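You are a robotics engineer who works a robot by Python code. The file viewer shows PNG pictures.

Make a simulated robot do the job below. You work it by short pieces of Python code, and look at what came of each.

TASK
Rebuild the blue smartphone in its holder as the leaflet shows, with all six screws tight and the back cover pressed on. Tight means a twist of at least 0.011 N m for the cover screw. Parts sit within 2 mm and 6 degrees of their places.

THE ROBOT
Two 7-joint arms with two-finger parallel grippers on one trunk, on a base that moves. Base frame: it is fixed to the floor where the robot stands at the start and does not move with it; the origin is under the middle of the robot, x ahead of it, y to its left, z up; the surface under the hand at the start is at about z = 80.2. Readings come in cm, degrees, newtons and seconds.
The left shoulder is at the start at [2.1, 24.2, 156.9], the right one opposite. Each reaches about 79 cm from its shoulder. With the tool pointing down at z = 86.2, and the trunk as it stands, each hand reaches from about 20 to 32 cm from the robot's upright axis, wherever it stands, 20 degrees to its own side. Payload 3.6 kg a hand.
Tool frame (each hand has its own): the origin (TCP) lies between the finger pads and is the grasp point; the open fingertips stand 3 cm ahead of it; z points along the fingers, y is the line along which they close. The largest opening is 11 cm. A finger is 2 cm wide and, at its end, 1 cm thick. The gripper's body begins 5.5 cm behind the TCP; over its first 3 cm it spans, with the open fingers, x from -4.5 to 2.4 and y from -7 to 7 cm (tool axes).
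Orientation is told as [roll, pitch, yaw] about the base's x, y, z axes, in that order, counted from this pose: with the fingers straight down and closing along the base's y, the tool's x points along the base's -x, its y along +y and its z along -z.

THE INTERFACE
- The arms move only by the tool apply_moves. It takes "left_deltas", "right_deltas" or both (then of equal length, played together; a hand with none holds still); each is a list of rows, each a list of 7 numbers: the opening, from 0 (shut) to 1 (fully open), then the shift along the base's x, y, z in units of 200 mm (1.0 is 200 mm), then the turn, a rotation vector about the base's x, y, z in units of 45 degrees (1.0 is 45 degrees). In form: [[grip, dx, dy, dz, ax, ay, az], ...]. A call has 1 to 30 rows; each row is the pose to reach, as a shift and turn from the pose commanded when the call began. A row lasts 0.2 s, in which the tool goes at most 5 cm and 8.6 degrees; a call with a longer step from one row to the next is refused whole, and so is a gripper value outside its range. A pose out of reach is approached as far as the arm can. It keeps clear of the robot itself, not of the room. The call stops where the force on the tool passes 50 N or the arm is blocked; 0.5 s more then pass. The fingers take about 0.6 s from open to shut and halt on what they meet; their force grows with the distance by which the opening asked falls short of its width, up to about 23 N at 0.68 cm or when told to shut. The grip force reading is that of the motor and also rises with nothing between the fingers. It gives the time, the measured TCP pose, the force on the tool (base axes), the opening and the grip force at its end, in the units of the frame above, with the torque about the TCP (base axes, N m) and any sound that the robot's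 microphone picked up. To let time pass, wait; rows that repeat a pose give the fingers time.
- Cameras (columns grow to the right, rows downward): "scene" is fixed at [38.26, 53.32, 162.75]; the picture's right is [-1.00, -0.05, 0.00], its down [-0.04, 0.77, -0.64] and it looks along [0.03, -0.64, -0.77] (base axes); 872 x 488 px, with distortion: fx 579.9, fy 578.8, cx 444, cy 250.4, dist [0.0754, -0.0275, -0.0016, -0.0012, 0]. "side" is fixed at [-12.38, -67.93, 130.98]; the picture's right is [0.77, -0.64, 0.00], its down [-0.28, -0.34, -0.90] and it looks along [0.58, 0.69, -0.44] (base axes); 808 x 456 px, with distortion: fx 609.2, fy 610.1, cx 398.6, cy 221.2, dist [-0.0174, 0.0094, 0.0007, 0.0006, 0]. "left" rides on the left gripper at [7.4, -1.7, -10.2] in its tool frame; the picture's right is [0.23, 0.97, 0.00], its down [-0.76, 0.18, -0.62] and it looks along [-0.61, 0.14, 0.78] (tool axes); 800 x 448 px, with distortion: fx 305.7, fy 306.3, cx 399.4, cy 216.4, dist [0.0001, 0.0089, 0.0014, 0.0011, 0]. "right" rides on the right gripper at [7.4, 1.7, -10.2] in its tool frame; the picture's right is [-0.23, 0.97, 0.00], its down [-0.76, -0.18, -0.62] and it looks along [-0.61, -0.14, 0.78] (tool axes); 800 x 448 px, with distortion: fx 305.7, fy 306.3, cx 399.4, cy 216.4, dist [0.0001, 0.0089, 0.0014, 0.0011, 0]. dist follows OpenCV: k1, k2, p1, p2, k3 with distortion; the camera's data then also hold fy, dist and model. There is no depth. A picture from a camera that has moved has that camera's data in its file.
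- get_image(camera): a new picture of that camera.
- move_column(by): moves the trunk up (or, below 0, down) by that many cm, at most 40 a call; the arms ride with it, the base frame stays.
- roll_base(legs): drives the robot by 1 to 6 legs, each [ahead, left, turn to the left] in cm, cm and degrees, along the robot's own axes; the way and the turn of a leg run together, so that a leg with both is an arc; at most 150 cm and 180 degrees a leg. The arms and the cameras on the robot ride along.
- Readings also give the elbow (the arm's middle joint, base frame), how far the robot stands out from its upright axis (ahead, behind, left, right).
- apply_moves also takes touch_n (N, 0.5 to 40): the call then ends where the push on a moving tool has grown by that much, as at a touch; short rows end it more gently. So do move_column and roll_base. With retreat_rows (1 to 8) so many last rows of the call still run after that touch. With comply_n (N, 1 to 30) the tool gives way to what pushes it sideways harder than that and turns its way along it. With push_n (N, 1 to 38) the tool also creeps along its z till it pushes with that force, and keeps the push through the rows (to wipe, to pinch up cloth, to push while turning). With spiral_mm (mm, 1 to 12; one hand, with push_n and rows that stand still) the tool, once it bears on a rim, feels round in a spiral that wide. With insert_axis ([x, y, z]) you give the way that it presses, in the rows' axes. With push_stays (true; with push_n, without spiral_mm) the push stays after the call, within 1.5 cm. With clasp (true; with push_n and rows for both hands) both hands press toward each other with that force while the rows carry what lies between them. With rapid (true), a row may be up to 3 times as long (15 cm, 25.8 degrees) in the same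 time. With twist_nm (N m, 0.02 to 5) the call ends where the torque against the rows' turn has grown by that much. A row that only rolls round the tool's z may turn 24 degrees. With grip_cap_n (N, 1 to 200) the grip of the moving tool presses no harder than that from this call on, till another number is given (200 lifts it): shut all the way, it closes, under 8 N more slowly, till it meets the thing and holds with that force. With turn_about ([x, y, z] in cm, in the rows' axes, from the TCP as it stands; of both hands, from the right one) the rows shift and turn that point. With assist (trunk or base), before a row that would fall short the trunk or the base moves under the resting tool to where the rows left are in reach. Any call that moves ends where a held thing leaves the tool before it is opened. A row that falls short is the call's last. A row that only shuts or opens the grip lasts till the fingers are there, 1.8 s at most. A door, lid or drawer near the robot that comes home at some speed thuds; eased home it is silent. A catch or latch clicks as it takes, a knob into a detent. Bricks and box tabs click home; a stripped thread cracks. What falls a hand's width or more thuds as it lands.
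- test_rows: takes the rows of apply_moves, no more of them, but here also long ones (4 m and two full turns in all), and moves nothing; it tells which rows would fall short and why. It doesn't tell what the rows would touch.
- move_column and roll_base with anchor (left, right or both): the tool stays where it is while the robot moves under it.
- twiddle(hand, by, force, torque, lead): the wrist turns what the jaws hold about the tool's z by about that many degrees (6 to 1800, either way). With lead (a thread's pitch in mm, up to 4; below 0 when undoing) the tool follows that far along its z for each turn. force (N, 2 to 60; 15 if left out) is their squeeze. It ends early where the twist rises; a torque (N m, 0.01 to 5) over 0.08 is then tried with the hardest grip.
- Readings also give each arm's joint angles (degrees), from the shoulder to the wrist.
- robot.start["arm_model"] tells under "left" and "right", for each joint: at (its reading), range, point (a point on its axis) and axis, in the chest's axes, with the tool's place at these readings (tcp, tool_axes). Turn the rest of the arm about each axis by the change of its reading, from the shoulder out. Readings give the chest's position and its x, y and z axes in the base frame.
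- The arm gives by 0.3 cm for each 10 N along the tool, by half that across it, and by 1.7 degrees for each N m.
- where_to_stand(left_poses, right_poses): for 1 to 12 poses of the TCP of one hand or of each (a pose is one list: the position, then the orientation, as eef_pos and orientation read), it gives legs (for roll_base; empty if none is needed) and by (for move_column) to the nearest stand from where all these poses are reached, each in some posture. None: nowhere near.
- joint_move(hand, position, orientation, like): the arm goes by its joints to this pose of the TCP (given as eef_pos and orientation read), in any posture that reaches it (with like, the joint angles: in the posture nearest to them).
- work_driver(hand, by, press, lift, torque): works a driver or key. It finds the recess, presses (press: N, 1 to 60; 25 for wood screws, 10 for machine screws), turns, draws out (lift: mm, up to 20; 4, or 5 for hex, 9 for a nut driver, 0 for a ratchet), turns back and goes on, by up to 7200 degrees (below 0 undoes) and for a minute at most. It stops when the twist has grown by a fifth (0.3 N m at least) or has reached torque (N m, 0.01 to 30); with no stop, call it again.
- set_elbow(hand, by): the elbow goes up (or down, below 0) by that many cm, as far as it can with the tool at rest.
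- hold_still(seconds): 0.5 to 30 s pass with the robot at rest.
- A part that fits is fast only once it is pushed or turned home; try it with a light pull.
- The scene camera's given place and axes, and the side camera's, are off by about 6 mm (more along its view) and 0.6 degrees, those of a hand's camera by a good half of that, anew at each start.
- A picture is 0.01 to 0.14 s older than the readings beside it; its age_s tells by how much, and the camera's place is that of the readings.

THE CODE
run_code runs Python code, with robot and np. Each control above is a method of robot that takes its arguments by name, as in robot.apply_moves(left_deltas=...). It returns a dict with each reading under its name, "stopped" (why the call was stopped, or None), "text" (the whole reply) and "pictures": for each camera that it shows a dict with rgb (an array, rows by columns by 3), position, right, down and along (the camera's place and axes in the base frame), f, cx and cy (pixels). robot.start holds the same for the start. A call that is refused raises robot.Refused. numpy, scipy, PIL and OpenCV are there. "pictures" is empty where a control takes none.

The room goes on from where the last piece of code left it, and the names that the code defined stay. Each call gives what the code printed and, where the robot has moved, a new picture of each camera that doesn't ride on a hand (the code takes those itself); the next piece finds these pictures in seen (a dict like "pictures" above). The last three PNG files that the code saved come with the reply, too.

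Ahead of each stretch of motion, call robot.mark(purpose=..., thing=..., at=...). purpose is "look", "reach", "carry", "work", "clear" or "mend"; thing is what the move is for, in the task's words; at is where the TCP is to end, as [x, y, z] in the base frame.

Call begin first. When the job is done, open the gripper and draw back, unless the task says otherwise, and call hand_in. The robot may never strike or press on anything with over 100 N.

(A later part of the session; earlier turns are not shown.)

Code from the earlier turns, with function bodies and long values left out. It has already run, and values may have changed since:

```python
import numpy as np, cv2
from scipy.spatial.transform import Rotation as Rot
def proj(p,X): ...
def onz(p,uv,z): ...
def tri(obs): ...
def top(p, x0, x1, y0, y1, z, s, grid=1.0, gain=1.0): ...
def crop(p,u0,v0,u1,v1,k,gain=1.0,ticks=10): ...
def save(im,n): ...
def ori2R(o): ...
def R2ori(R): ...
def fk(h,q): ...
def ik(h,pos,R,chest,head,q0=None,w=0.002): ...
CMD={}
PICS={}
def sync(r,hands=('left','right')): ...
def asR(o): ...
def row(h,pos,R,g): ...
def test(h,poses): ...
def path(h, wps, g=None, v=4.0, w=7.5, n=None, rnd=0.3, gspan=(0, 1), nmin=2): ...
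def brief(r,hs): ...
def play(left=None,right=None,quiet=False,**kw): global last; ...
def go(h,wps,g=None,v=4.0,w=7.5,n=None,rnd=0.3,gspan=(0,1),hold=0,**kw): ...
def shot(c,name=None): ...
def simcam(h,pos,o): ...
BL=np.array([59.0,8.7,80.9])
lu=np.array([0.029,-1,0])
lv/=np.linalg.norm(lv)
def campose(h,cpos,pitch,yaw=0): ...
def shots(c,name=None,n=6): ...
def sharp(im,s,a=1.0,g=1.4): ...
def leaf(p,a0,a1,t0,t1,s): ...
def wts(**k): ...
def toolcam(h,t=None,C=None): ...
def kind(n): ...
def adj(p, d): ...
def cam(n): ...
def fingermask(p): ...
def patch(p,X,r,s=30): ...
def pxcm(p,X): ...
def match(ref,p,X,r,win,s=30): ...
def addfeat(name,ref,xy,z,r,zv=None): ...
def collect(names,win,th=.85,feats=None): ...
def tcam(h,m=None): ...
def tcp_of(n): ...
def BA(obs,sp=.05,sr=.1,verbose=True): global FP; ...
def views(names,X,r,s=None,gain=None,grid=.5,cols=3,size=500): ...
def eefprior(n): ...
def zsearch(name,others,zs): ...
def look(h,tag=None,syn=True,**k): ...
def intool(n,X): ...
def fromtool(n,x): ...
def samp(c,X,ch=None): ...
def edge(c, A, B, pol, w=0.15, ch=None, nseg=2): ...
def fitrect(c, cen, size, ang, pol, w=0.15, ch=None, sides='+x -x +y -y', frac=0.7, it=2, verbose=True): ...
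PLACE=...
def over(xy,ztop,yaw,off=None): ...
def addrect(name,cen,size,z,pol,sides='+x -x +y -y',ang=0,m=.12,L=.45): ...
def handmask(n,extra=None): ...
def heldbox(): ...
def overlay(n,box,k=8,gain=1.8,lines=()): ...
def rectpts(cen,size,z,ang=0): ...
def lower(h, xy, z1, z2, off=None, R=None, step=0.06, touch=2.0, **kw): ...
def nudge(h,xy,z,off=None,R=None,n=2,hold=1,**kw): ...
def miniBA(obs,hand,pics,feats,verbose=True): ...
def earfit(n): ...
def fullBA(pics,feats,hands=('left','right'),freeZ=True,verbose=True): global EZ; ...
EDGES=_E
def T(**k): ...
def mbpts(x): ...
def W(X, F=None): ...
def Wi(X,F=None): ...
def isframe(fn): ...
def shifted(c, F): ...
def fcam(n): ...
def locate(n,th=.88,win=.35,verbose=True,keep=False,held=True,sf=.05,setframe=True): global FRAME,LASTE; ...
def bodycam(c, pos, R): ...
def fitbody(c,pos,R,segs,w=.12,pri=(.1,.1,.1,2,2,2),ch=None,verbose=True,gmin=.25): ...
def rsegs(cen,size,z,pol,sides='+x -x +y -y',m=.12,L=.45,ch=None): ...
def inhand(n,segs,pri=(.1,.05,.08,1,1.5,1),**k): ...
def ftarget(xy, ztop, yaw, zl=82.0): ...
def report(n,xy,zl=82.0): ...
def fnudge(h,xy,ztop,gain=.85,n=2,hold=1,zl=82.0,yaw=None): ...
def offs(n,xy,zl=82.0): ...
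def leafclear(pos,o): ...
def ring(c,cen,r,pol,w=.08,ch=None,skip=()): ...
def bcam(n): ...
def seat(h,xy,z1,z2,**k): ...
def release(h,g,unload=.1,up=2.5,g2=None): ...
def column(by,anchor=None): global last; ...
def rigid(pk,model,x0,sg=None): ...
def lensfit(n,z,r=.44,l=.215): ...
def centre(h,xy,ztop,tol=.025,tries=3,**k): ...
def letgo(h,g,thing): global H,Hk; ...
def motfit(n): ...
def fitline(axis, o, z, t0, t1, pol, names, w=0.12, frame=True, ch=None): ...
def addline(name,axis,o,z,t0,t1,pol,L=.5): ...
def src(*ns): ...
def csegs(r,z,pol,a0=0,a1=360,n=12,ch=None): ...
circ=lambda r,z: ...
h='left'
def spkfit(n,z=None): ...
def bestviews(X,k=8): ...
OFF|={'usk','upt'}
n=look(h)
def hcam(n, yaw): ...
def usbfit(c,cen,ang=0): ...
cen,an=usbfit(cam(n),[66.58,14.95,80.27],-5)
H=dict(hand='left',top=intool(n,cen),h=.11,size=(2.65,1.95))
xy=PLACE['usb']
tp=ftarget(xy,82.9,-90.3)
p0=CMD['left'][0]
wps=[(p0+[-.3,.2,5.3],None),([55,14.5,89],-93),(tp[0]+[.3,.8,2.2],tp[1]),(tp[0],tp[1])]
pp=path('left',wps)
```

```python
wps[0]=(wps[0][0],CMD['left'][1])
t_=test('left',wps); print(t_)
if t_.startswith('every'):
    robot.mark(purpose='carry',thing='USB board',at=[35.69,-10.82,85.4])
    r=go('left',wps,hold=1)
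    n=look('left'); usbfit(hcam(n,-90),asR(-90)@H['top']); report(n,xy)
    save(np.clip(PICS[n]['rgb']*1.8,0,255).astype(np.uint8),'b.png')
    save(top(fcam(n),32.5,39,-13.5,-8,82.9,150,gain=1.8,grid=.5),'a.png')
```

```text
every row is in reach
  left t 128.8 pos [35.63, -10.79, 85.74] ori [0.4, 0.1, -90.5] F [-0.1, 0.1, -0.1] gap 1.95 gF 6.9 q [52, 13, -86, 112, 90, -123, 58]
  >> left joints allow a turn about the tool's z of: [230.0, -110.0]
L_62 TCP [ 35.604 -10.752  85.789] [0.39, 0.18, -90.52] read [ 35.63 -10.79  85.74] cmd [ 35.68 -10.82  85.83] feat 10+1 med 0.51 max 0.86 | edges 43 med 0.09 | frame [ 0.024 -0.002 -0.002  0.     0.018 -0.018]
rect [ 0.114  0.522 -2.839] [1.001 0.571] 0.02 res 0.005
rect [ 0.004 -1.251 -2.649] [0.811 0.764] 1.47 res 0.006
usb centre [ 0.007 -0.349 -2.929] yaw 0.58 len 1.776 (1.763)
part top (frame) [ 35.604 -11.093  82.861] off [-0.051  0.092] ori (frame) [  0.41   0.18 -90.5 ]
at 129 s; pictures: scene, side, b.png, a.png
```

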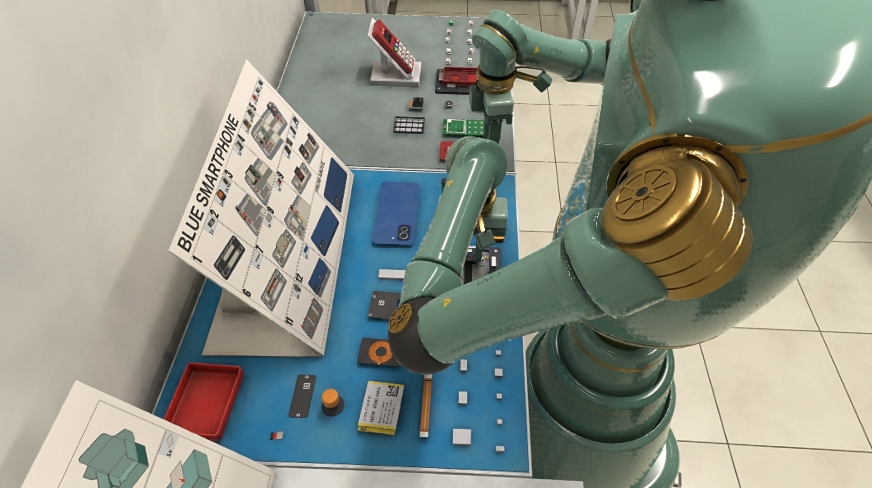

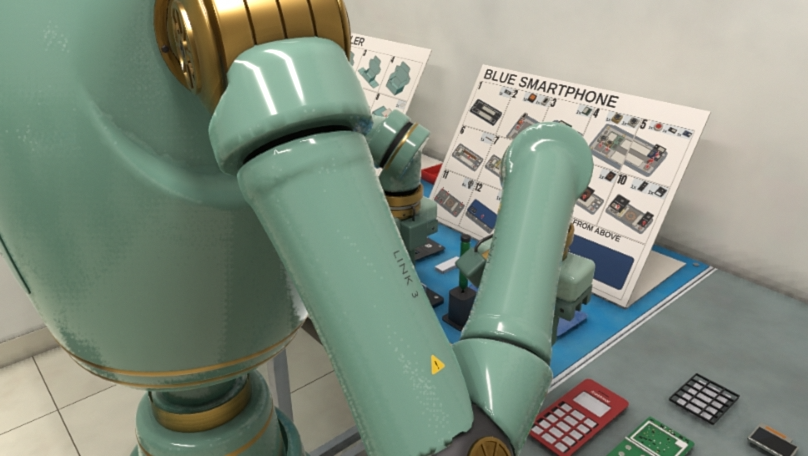

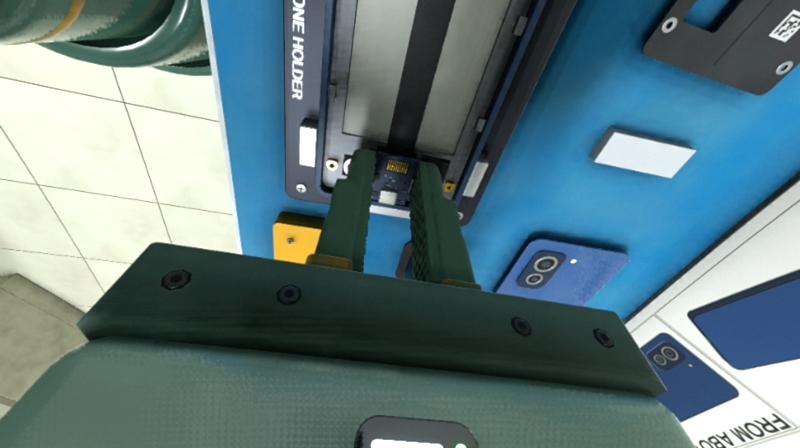

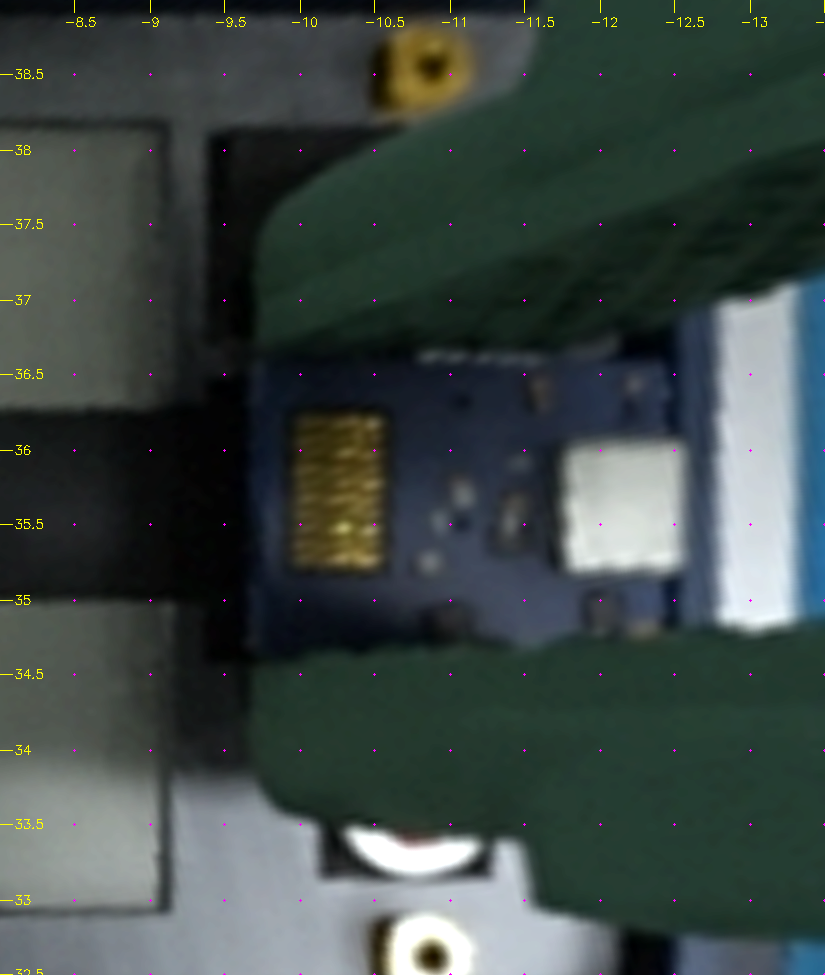

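```python
def measline(axis,o,z,t0,t1,pol,names,w=.1,ch=None,cf=fcam,freez=True):
    # a straight edge at coordinate[axis]=o, height z; pol +1 if brighter toward +axis
    rows=[]
    for m in names:
        c=cf(m); k=max(1,int(abs(t1-t0)/.45)); ts=np.linspace(min(t0,t1),max(t0,t1),k+1); mask=handmask(m) if 'gap' in PICS[m] else None; got=[]
        for a,b in zip(ts[:-1],ts[1:]):
            A,B=(np.array([o,b,z]),np.array([o,a,z])) if axis==0 else (np.array([a,o,z]),np.array([b,o,z]))
            uv=np.round(proj(c,[A,B,(A+B)/2+np.eye(3)[axis]*.15,(A+B)/2-np.eye(3)[axis]*.15])).astype(int)
            if uv.min()<3 or uv[:,0].max()>796 or uv[:,1].max()>444 or (mask is not None and mask[uv[:,1],uv[:,0]].any()): continue
            P_,g=edge(c,A,B,pol,w,ch,1)[0]
            if g>.3: got.append((P_[axis],(P_[axis]-c['position'][axis])/(z-c['position'][2])))
        if got: g=np.array(got); rows.append((m,np.median(g[:,0]),np.median(g[:,1]),len(g)))
    print([(m,round(a,3),round(s,2),k) for m,a,s,k in rows])
    A=np.array([[1,-s] for m,a,s,k in rows]+[[0,.05 if freez else 100]]); b=np.array([a for m,a,s,k in rows]+[0]); x=np.linalg.lstsq(A,b,rcond=None)[0]
    print(' -> o %.3f z %.3f'%(x[0],z+x[1]),'res',np.round((A@x-b)[:-1],3)); return x[0],z+x[1]
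def putline(name,axis,o,z,t0,t1,pol,L=.45):
    k=max(1,int(abs(t1-t0)/L)); ts=np.linspace(min(t0,t1),max(t0,t1),k+1)
    for a,b in zip(ts[:-1],ts[1:]):
        A,B=(np.array([o,b,z]),np.array([o,a,z])) if axis==0 else (np.array([a,o,z]),np.array([b,o,z]))
        EDGES.setdefault(name,[]).append((A,B,pol))
nm=['L_46','L_47','L_48','L_53','L_54','L_56','L_62']
measline(1,-9.56,81.94,33.0,34.8,1,nm); measline(1,-9.56,81.94,36.6,38.3,1,nm)
measline(1,-10.6,82.06,33.15,33.35,1,nm); measline(1,-9.81,82.06,37.0,38.3,1,nm)
for m in ('L_61','L_62'):
    fitrect(hcam(m,-90),[0.005,-.35,-2.93],(1.95,2.65),0,-1,ch=[0,0,1],sides='+y',frac=.6,w=.1)
    save(top(hcam(m,-90),-1.5,1.5,-2.2,1.6,-2.93,250,gain=3,grid=.25),'a.png' if m=='L_61' else 'b.png')
print([(k,len(v)) for k,v in EDGES.items() if k not in OFF],[a[0] for a in LASTE[0]])
```

```text
[('L_53', np.float64(-9.523), np.float64(-0.22), 3), ('L_54', np.float64(-9.521), np.float64(-0.22), 3), ('L_56', np.float64(-9.522), np.float64(-0.22), 3), ('L_62', np.float64(-9.498), np.float64(0.46), 3)]
 -> o -9.514 z 81.905 res [ 0.001 -0.001  0.    -0.   ]
[('L_53', np.float64(-9.525), np.float64(-0.22), 1), ('L_56', np.float64(-9.535), np.float64(-0.22), 1), ('L_62', np.float64(-9.551), np.float64(0.46), 2)]
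 -> o -9.537 z 81.970 res [-0.005  0.005  0.   ]
[('L_53', np.float64(-10.607), np.float64(-0.15), 1), ('L_54', np.float64(-10.609), np.float64(-0.14), 1), ('L_56', np.float64(-10.607), np.float64(-0.15), 1)]
 -> o -10.608 z 82.062 res [-0.001  0.002 -0.001]
[('L_56', np.float64(-9.834), np.float64(-0.2), 1)]
 -> o -9.834 z 82.060 res [0.]
rect [ 0.005 -0.363 -2.93 ] [1.95 2.65] -0.49 res 0.0
rect [ 0.004 -0.28  -2.93 ] [1.95 2.65] 2.7 res 0.0
[('e_usb', 16), ('e_ch', 28), ('e_wL', 19), ('e_wRb', 19), ('e_wLb', 19), ('e_wBb', 3), ('e_wTb', 4)] ['tp2', 'flash', 'lens', 'q9', 'c3', 'c4', 't4', 't5', 'hs4', 'c10', 'c11']
at 129 s; pictures: a.png, b.png
```

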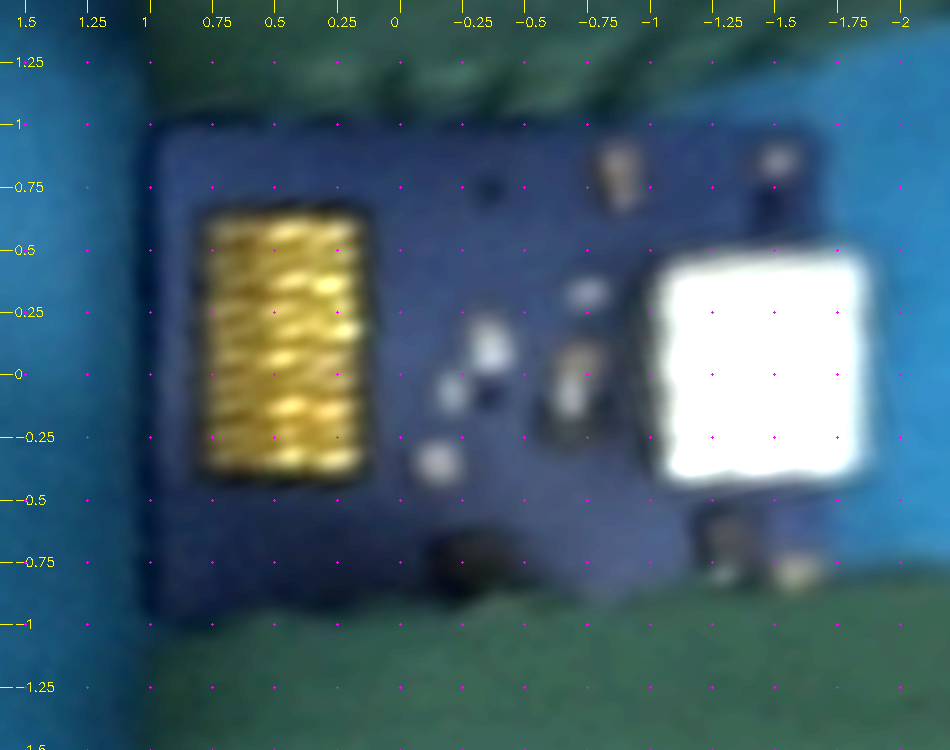

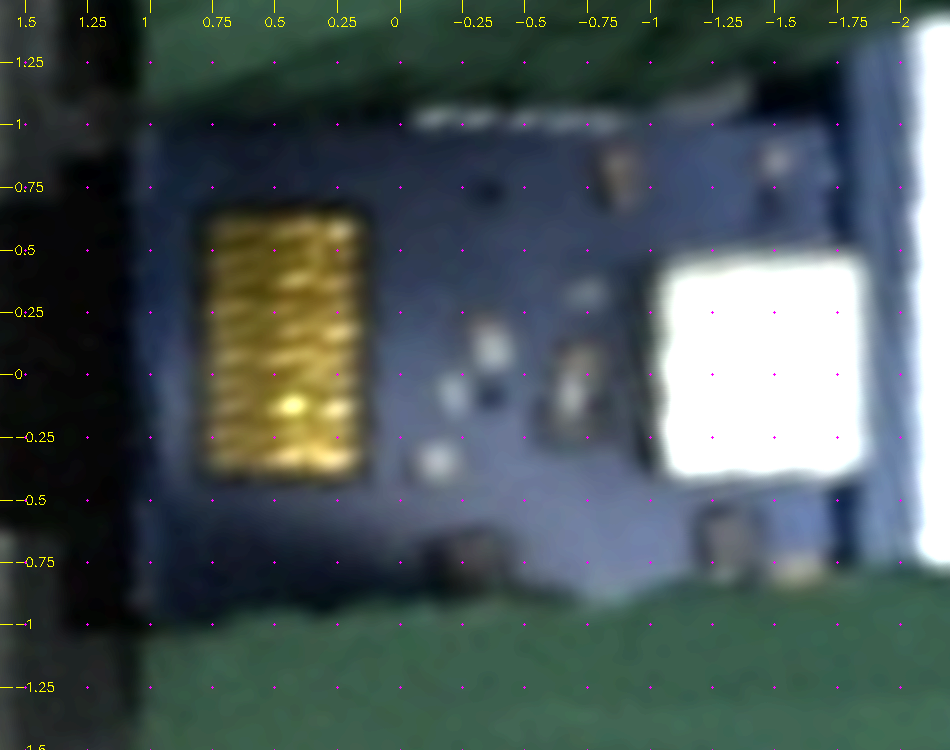

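```python
H['top']=np.array([-.362,.005,2.925])
putline('e_bayB',1,-9.522,81.94,33.0,34.8,1); putline('e_bayB',1,-9.535,81.94,36.6,38.3,1)
n,ok=centre('left',xy,82.48); print(n,ok)
save(top(fcam(n),32.5,39,-13.5,-8,82.06,150,gain=2.5,grid=.5),'a.png')
```

```text
delta [ 0.041 -0.065 -0.385]
  left t 129.5 pos [35.8, -11.01, 85.53] ori [0.2, 0.1, -90.1] F [0.8, 0.4, 0.8] gap 1.95 gF 6.8 q [51, 13, -85, 111, 89, -124, 57]
  >> left joints allow a turn about the tool's z of: [230.0, -110.0]
L_63 TCP [ 35.778 -10.878  85.471] [0.2, 0.17, -90.09] read [ 35.8  -11.01  85.53] cmd [ 35.65 -10.82  85.4 ] feat 9+1 med 0.46 max 1.08 | edges 45 med 0.10 | frame [ 0.023  0.018 -0.001 -0.002  0.016 -0.041]
part top (frame) [ 35.774 -11.25   82.545] off [ 0.119 -0.065] ori (frame) [  0.22   0.17 -90.05]
delta [-0.095  0.052 -0.08 ]
  left t 130.2 pos [35.75, -10.93, 85.26] ori [0.3, 0.1, -90.1] F [1.4, 0.3, 0.7] gap 1.95 gF 6.9 q [51, 13, -85, 111, 89, -123, 57]
  >> left joints allow a turn about the tool's z of: [230.0, -110.0]
L_64 TCP [ 35.674 -10.848  85.336] [0.28, 0.11, -90.14] read [ 35.75 -10.93  85.26] cmd [ 35.68 -10.83  85.39] feat 9+0 med 0.43 max 0.94 | edges 46 med 0.11 | frame [ 0.038  0.027 -0.002  0.     0.03  -0.092]
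part top (frame) [ 35.665 -11.231  82.412] off [ 0.01  -0.046] ori (frame) [  0.31   0.11 -90.04]
delta [-0.008  0.037  0.038]
  left t 130.9 pos [35.75, -10.94, 85.26] ori [0.3, 0.1, -90.1] F [-0.3, -0.2, 0.2] gap 1.95 gF 6.5 q [51, 13, -85, 111, 89, -123, 57]
  >> left joints allow a turn about the tool's z of: [230.0, -110.0]
L_65 TCP [ 35.67  -10.851  85.338] [0.28, 0.11, -90.15] read [ 35.75 -10.94  85.26] cmd [ 35.67 -10.81  85.37] feat 9+0 med 0.41 max 0.95 | edges 46 med 0.12 | frame [ 0.038  0.029 -0.002  0.     0.029 -0.102]
part top (frame) [ 35.662 -11.236  82.414] off [ 0.007 -0.051] ori (frame) [  0.3    0.11 -90.05]
L_65 False
at 131 s; pictures: scene, side, a.png
```

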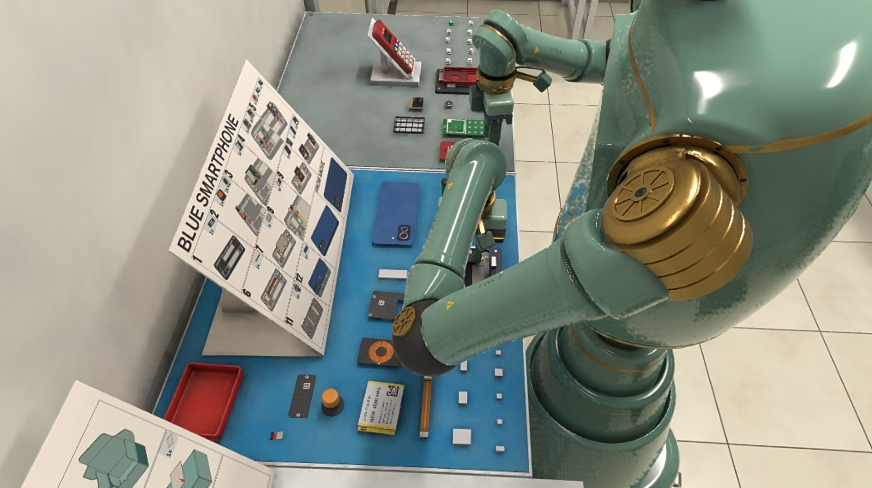

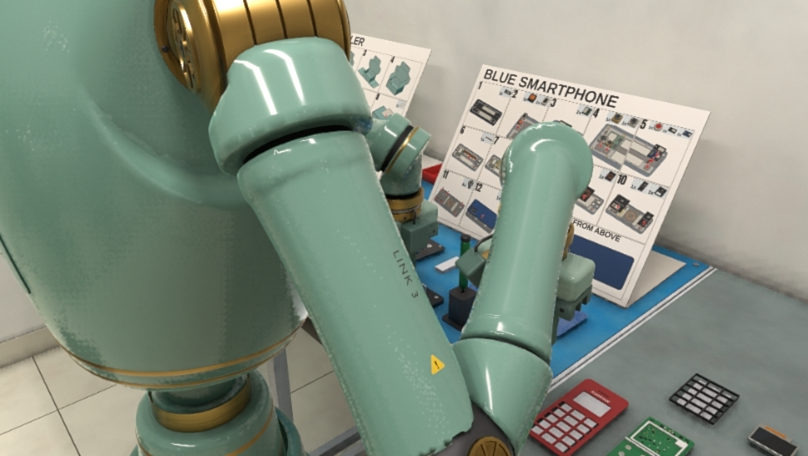

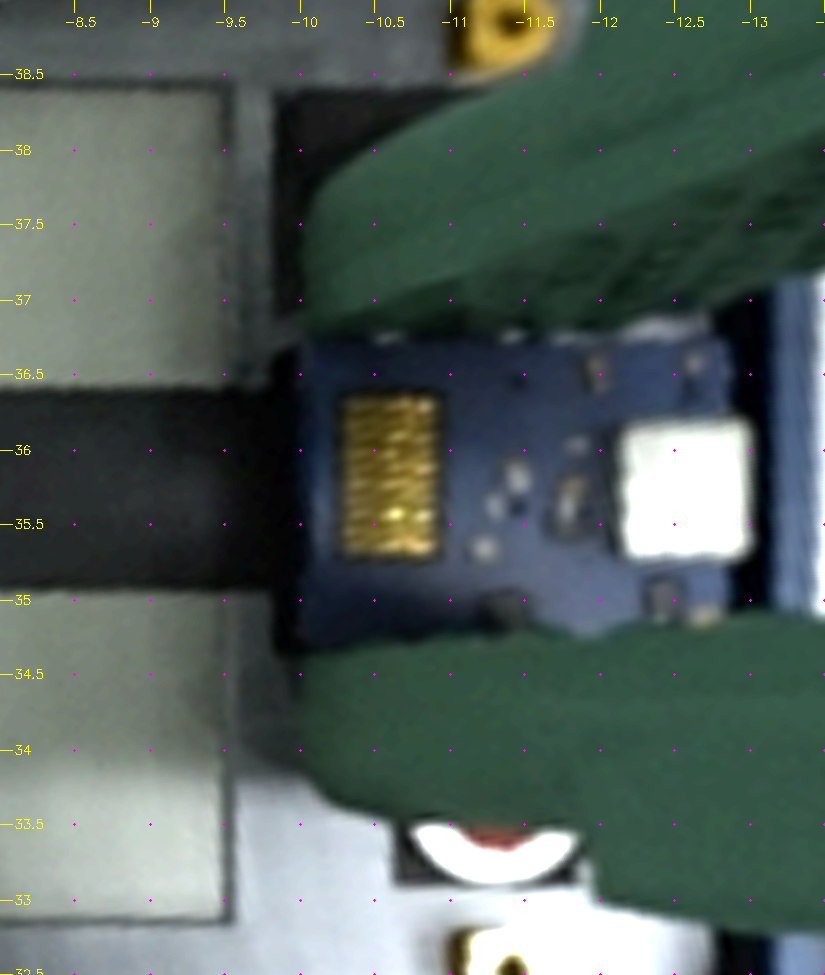

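```python
OFF|={'e_bayB'}
p=CMD[h][0]+[0,.04,.04]
r=play(left=[(p,CMD[h][1],0.0)]*3)
n=look(h); report(n,xy)
measline(1,-9.81,82.06,37.3,38.3,1,[n]); measline(1,-10.6,82.06,33.12,33.4,1,[n]); measline(1,-9.81,82.06,34.7,35.0,1,[n]);
```

```text
left t 131.6 pos [35.7, -10.88, 85.35] ori [0.3, 0.1, -90.1] F [0.9, -0.8, 0.3] gap 1.95 gF 7.2 q [51, 13, -85, 111, 89, -124, 58]
  >> left_mean force: [0.51, 0.3, -0.4]
  >> right_mean force: [0.15, 0.26, 0.22]
  >> left joints allow a turn about the tool's z of: [230.0, -110.0]
L_66 TCP [ 35.588 -10.767  85.405] [0.22, 0.14, -90.14] read [ 35.7  -10.88  85.35] cmd [ 35.67 -10.81  85.38] feat 9+0 med 0.43 max 0.98 | edges 43 med 0.13 | frame [ 0.039  0.029 -0.002  0.001  0.021 -0.11 ]
part top (frame) [ 35.576 -11.151  82.481] off [-0.078  0.034] ori (frame) [  0.24   0.13 -90.03]
[]
 -> o -0.000 z 82.060 res []
[]
 -> o -0.000 z 82.060 res []
[]
 -> o -0.000 z 82.060 res []
at 132 s; pictures: scene, side
```

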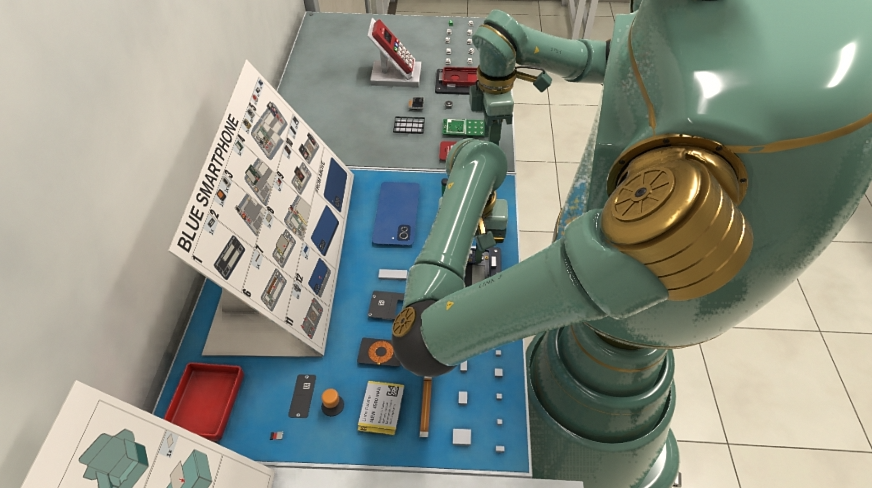

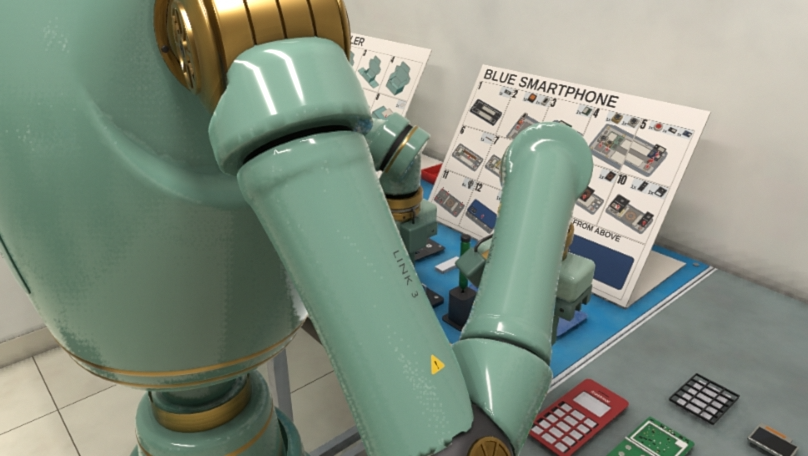

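```python
p=CMD[h][0]+[0.06,-.03,-.02]
r=play(left=[(p,CMD[h][1],0.0)]*3)
n=look(h); report(n,xy)
save(top(fcam(n),32.5,39,-13.5,-8,82.06,150,gain=2.5,grid=.5),'a.png')
```

```text
left t 132.3 pos [35.73, -10.8, 85.45] ori [0.3, 0.1, -90.1] F [0.3, 0.8, -0.5] gap 1.95 gF 7.0 q [51, 13, -85, 111, 89, -123, 57]
  >> left_mean force: [0.1, 0.29, -0.24]
  >> right_mean force: [-0.12, 0.25, 0.12]
  >> left joints allow a turn about the tool's z of: [230.0, -110.0]
L_67 TCP [ 35.706 -10.774  85.375] [0.26, 0.11, -90.12] read [ 35.73 -10.8   85.45] cmd [ 35.65 -10.8   85.39] feat 9+0 med 0.46 max 0.83 | edges 43 med 0.10 | frame [ 0.022  0.029 -0.001 -0.     0.011 -0.086]
part top (frame) [ 35.712 -11.159  82.45 ] off [0.057 0.026] ori (frame) [  0.27   0.11 -90.04]
at 132 s; pictures: scene, side, a.png
```

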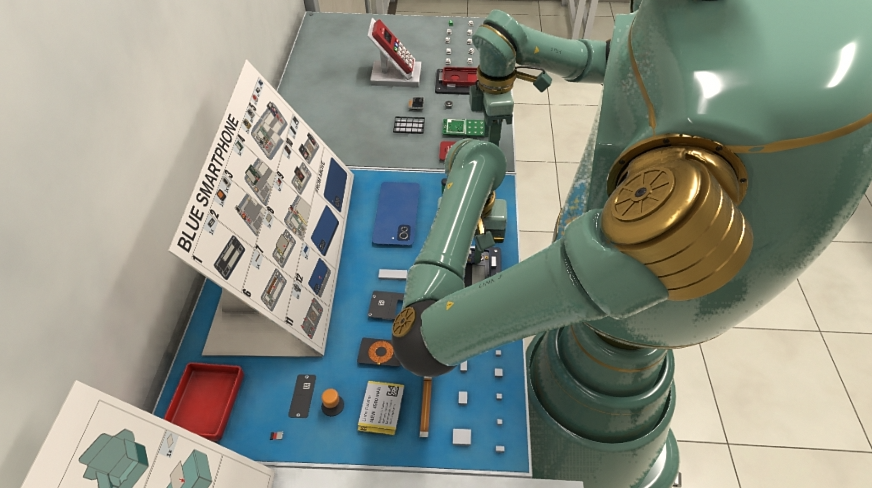

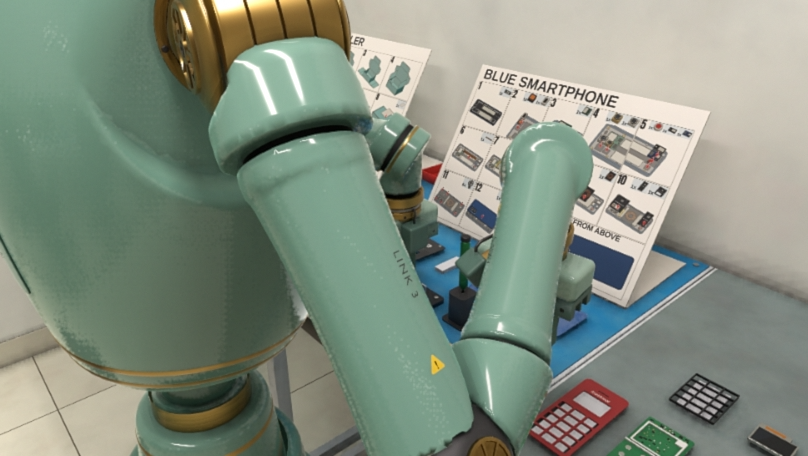

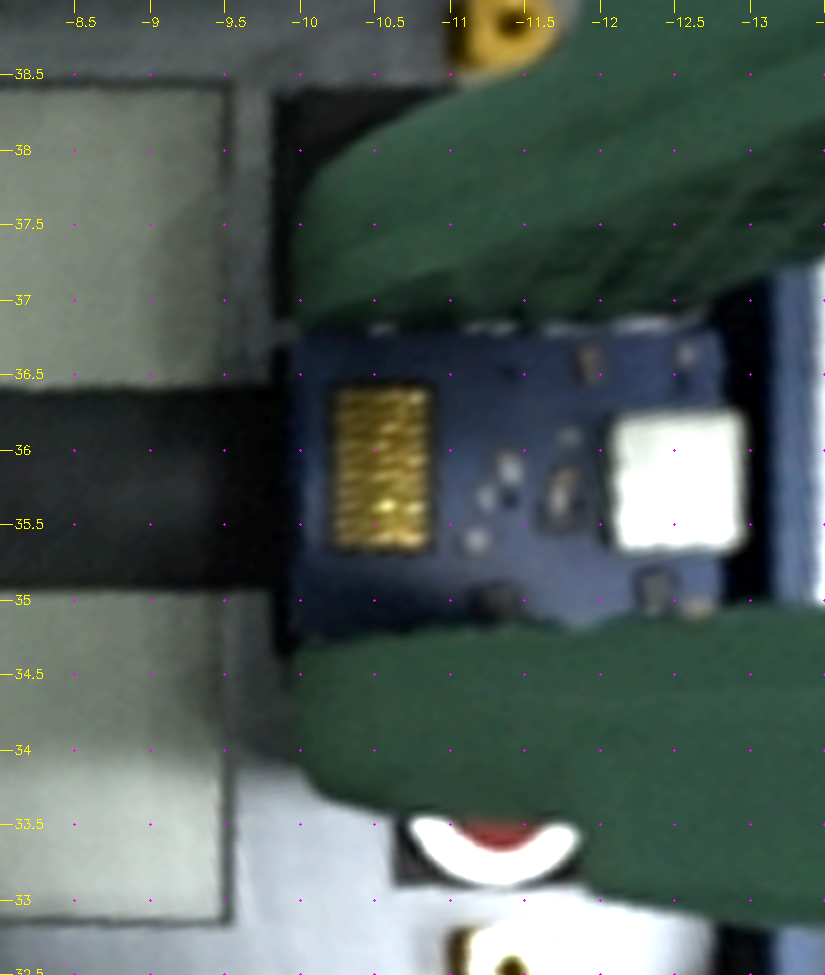

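```python
p=CMD[h][0]+[-0.025,-.025,0]
r=play(left=[(p,CMD[h][1],0.0)]*2)
n=look(h); report(n,xy)
```

```text
left t 132.8 pos [35.75, -10.83, 85.27] ori [0.3, 0.1, -90.1] F [0.5, -0.6, -0.1] gap 1.95 gF 7.4 q [51, 13, -85, 111, 89, -123, 57]
  >> left joints allow a turn about the tool's z of: [230.0, -110.0]
L_68 TCP [ 35.661 -10.786  85.344] [0.29, 0.1, -90.11] read [ 35.75 -10.83  85.27] cmd [ 35.68 -10.8   85.37] feat 9+0 med 0.50 max 0.86 | edges 43 med 0.12 | frame [ 0.027  0.029 -0.001 -0.002  0.017 -0.088]
part top (frame) [ 35.663 -11.172  82.42 ] off [0.009 0.013] ori (frame) [  0.31   0.1  -90.02]
at 133 s; pictures: scene, side
```

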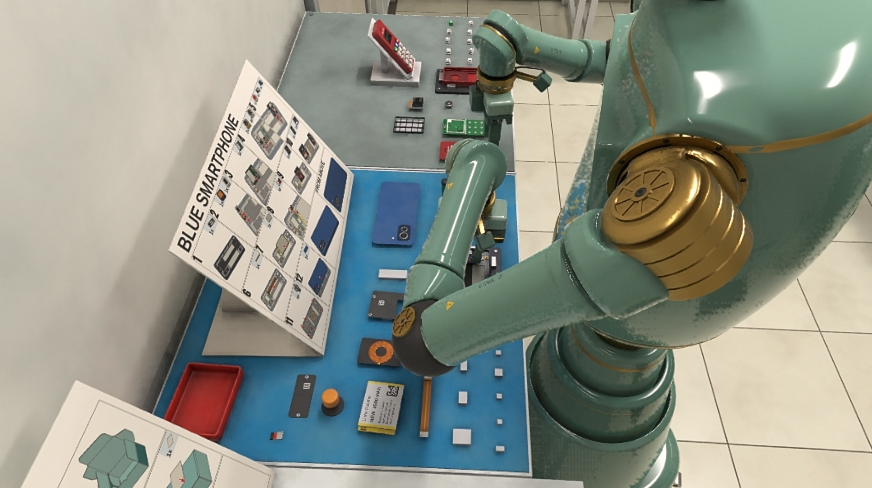

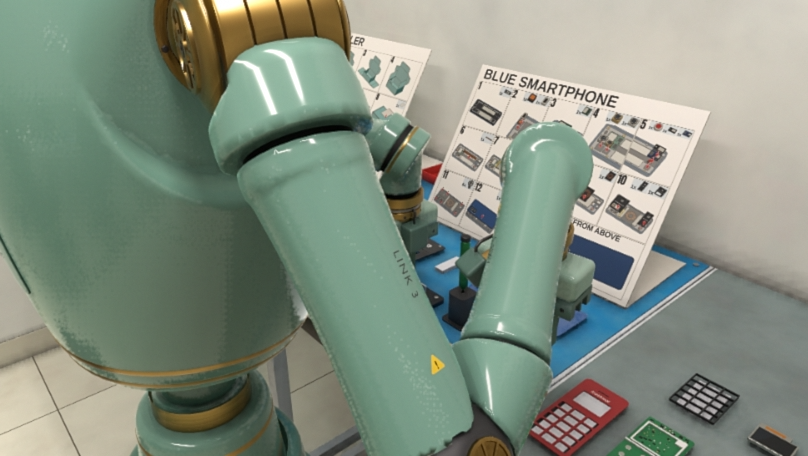

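```python
letgo('left',.21,'USB board')
OFF|={'e_usb'}
n=look(h)
usbfit(fcam(n),[35.655,-11.185,82.0])
save(top(fcam(n),32.5,39,-13.5,-8,82.03,150,gain=2.5,grid=.5),'a.png')
```

```text
left t 133.4 pos [35.75, -10.84, 85.26] ori [0.3, 0.1, -90.1] F [-0.1, 0.6, 1.1] gap 2.36 gF 0.1 q [51, 13, -85, 111, 89, -123, 57]
  >> left_mean force: [-0.26, 0.3, 0.43]
  >> right_mean force: [0.33, -0.17, -0.08]
  >> left joints allow a turn about the tool's z of: [230.0, -110.0]
L_69 TCP [ 35.662 -10.802  85.341] [0.28, 0.1, -90.13] read [ 35.75 -10.84  85.26] cmd [ 35.66 -10.79  85.34] feat 8+0 med 0.46 max 1.00 | edges 42 med 0.11 | frame [ 0.032  0.029 -0.001 -0.002  0.012 -0.076]
rect [ 35.74  -10.344  82.09 ] [0.999 0.576] -1.43 res 0.003
rect [ 35.614 -12.113  82.28 ] [0.797 0.778] -0.58 res 0.004
usb centre [ 35.625 -11.213  82.   ] yaw 0.05 len 1.773 (1.763)
at 133 s; pictures: scene, side, a.png
```

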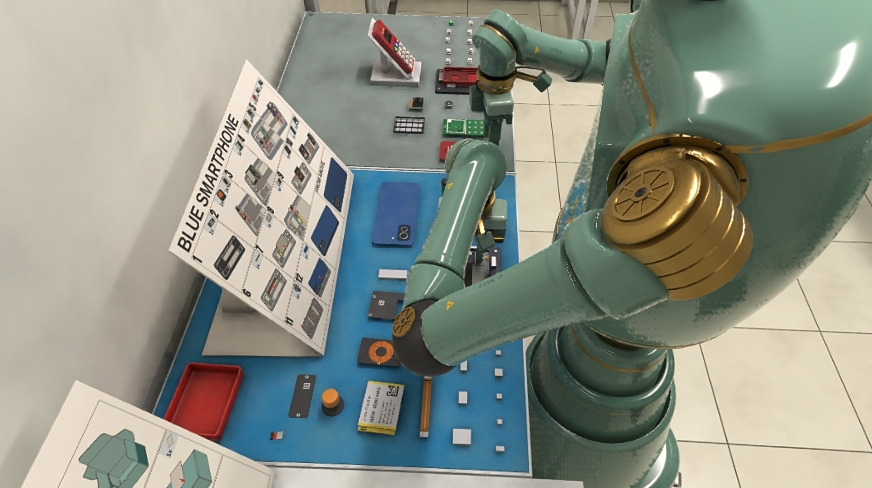

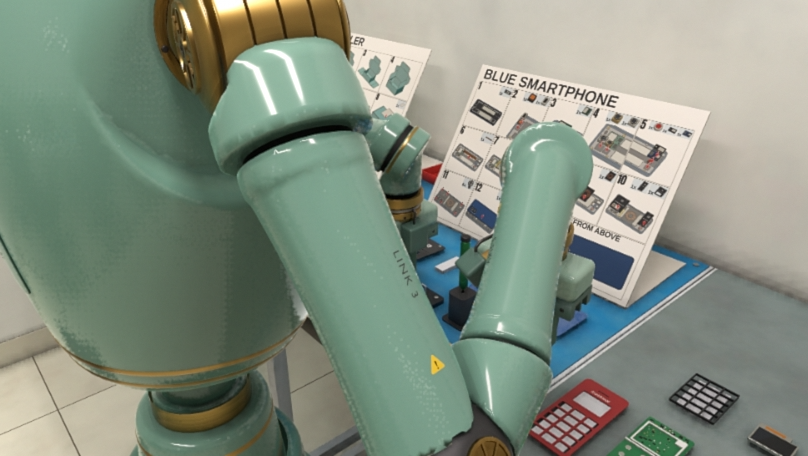

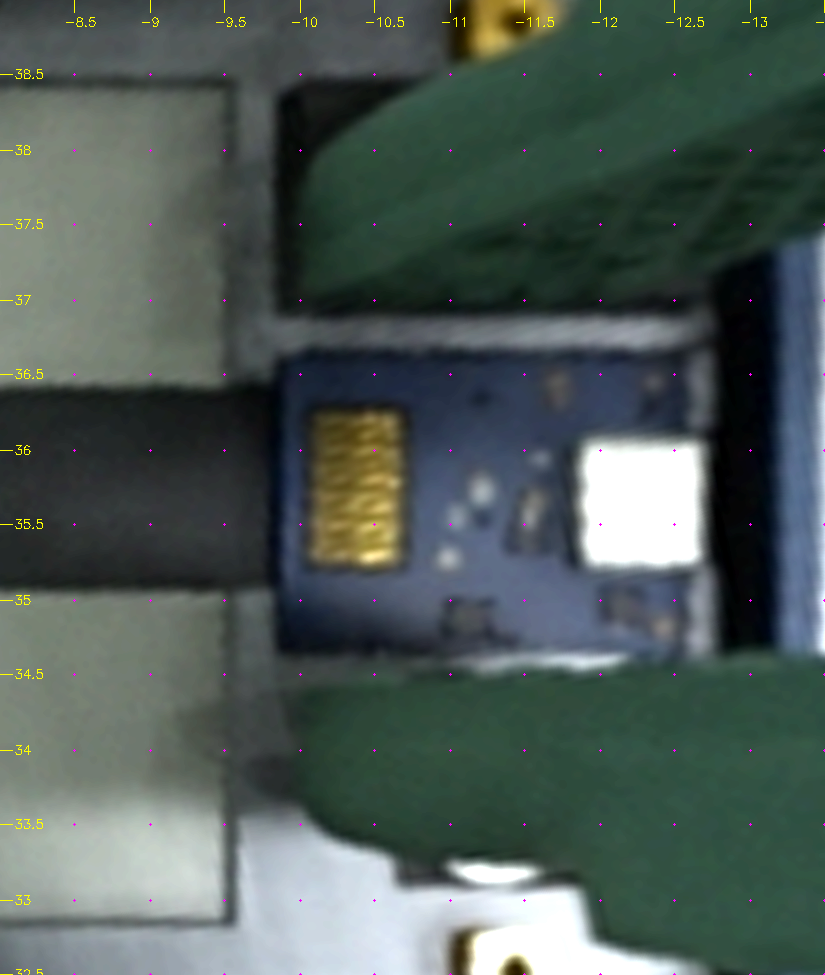

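```python
b=bestviews([41.7,12,81.2],10); print(b)
b2=bestviews([41.7,21,81.2],10); print(b2)
ims=[top(cam(m),39,44.5,10,23,81.2,80,grid=1,gain=1.6) for m in ('L_49','L_57','L_45')]
save(np.vstack(ims),'a.png')
for m in ('L_49',):
    uv=proj(cam(m),[[41.7,11,81.2],[41.7,22,81.2]]); print(uv)
save(crop(PICS['L_49'],385,205,575,275,8,gain=1.8),'b.png')
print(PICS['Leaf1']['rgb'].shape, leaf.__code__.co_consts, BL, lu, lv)
save(np.clip(PICS['Leaf1']['rgb']*1.0,0,255).astype(np.uint8),'c.png')
```

```text
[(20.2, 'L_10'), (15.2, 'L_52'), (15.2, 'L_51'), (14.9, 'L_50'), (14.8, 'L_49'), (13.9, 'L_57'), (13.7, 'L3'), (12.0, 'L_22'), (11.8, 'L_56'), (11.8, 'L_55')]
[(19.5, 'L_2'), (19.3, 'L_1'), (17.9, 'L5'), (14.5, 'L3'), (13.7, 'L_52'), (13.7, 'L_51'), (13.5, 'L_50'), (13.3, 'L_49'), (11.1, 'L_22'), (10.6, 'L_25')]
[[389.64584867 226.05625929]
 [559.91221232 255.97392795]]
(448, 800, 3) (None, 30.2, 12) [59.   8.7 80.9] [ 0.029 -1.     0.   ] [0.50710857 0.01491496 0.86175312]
at 133 s; pictures: a.png, b.png, c.png
```

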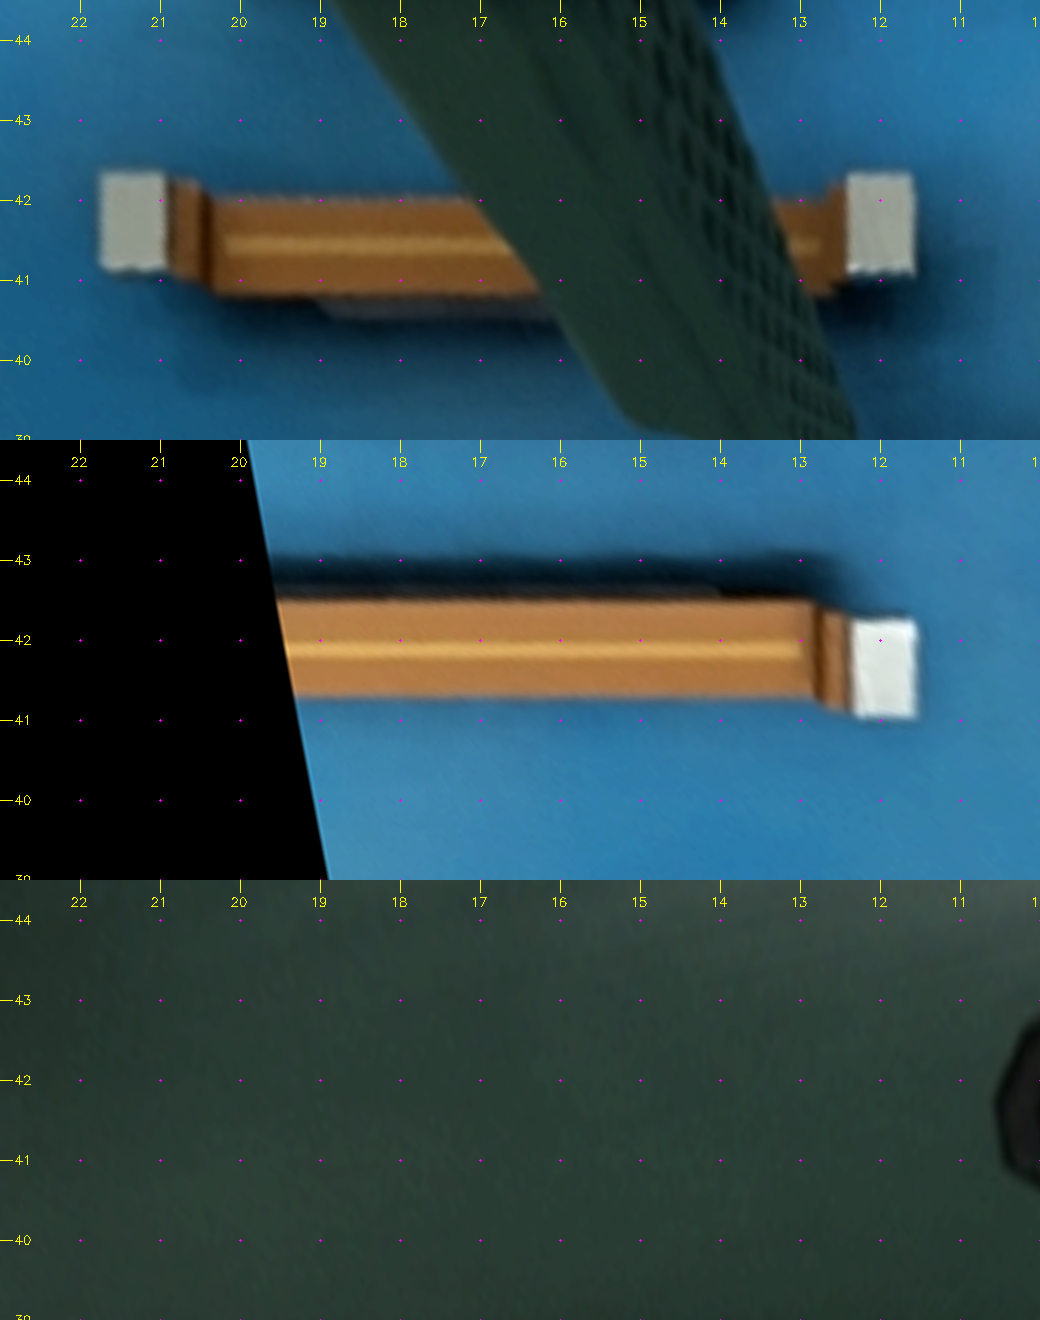

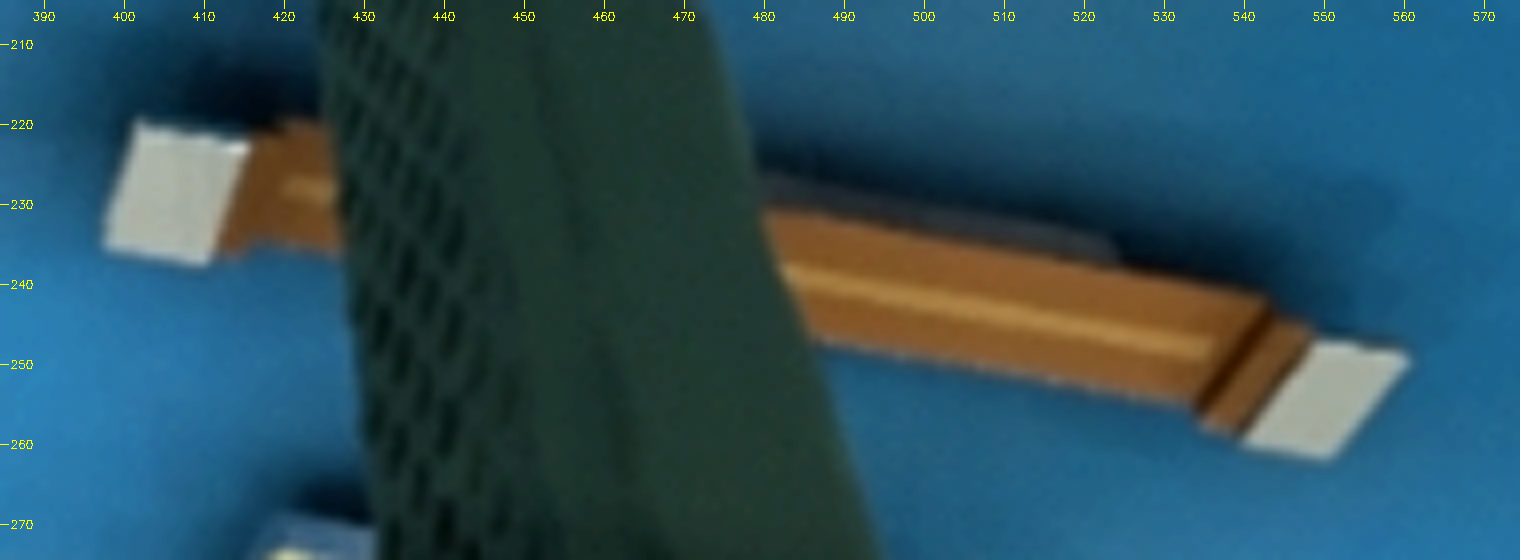

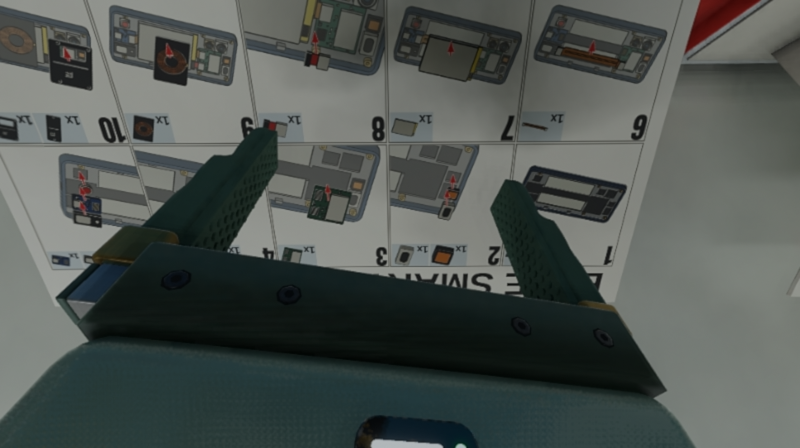

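```python
for lab,y0,ms in (('capB',11.96,('L_10','L_49','L_52','L_57')),('capT',21.25,('L_2','L_1','L5','L_49','L_52'))):
    pk={}; print(lab)
    for m in ms:
        cen,sz,an=fitrect(cam(m),[41.7,y0,81.27],(1.25,.8),0,-1,ch=[.5,.5,0],frac=.6); pk[m]=proj(cam(m),cen)
    T(**pk)
pk={}
for m in ('L_49','L_52','L_53','L_56','L_43','L_48'):
    try:
        cen,sz,an=fitrect(fcam(m),[35.76,-1.05,82.08],(1.02,.58),0,-1,ch=[1,.5,-1],frac=.6)
    except Exception as e: print(m,e)
print(test('left',[([35.8,-10.6,88],-90),([41.7,16.6,88],-90),([41.7,16.6,83.7],-90)]))
```

```text
capB
rect [41.545 11.987 81.27 ] [1.425 0.786] -0.03 res 0.006
rect [41.652 11.972 81.27 ] [1.223 0.826] 0.12 res 0.007
rect [41.692 11.972 81.27 ] [1.209 0.815] 0.56 res 0.004
rect [41.685 11.987 81.27 ] [1.189 0.767] 0.79 res 0.005
[41.63 11.97 81.28] [[0.6, 1.9], [0.1, -0.2], [0.3, -0.7], [-0.9, 0.1]]
capT
rect [41.662 21.294 81.27 ] [1.217 0.793] -0.68 res 0.004
rect [41.664 21.274 81.27 ] [1.215 0.793] -0.01 res 0.004
rect [41.658 21.281 81.27 ] [1.228 0.795] -0.33 res 0.004
rect [41.671 21.271 81.27 ] [1.201 0.806] -0.21 res 0.004
rect [41.711 21.289 81.27 ] [1.221 0.805] 0.41 res 0.006
[41.68 21.28 81.26] [[-0.0, 0.3], [0.2, -0.1], [0.3, 0.1], [0.0, 0.0], [0.1, -0.5]]
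rect [35.721 -0.93  82.08 ] [0.989 0.56 ] 0.2 res 0.002
rect [35.723 -0.955 82.08 ] [0.983 0.564] -0.61 res 0.002
rect [35.73  -1.073 82.08 ] [0.995 0.568] 0.29 res 0.001
rect [35.725 -1.073 82.08 ] [0.993 0.562] -0.45 res 0.002
rect [35.775 -1.017 82.08 ] [1.009 0.556] -1.87 res 0.005
rect [35.723 -1.042 82.08 ] [0.998 0.57 ] -2.01 res 0.009
every row is in reach
at 133 s; pictures: scene, side
```

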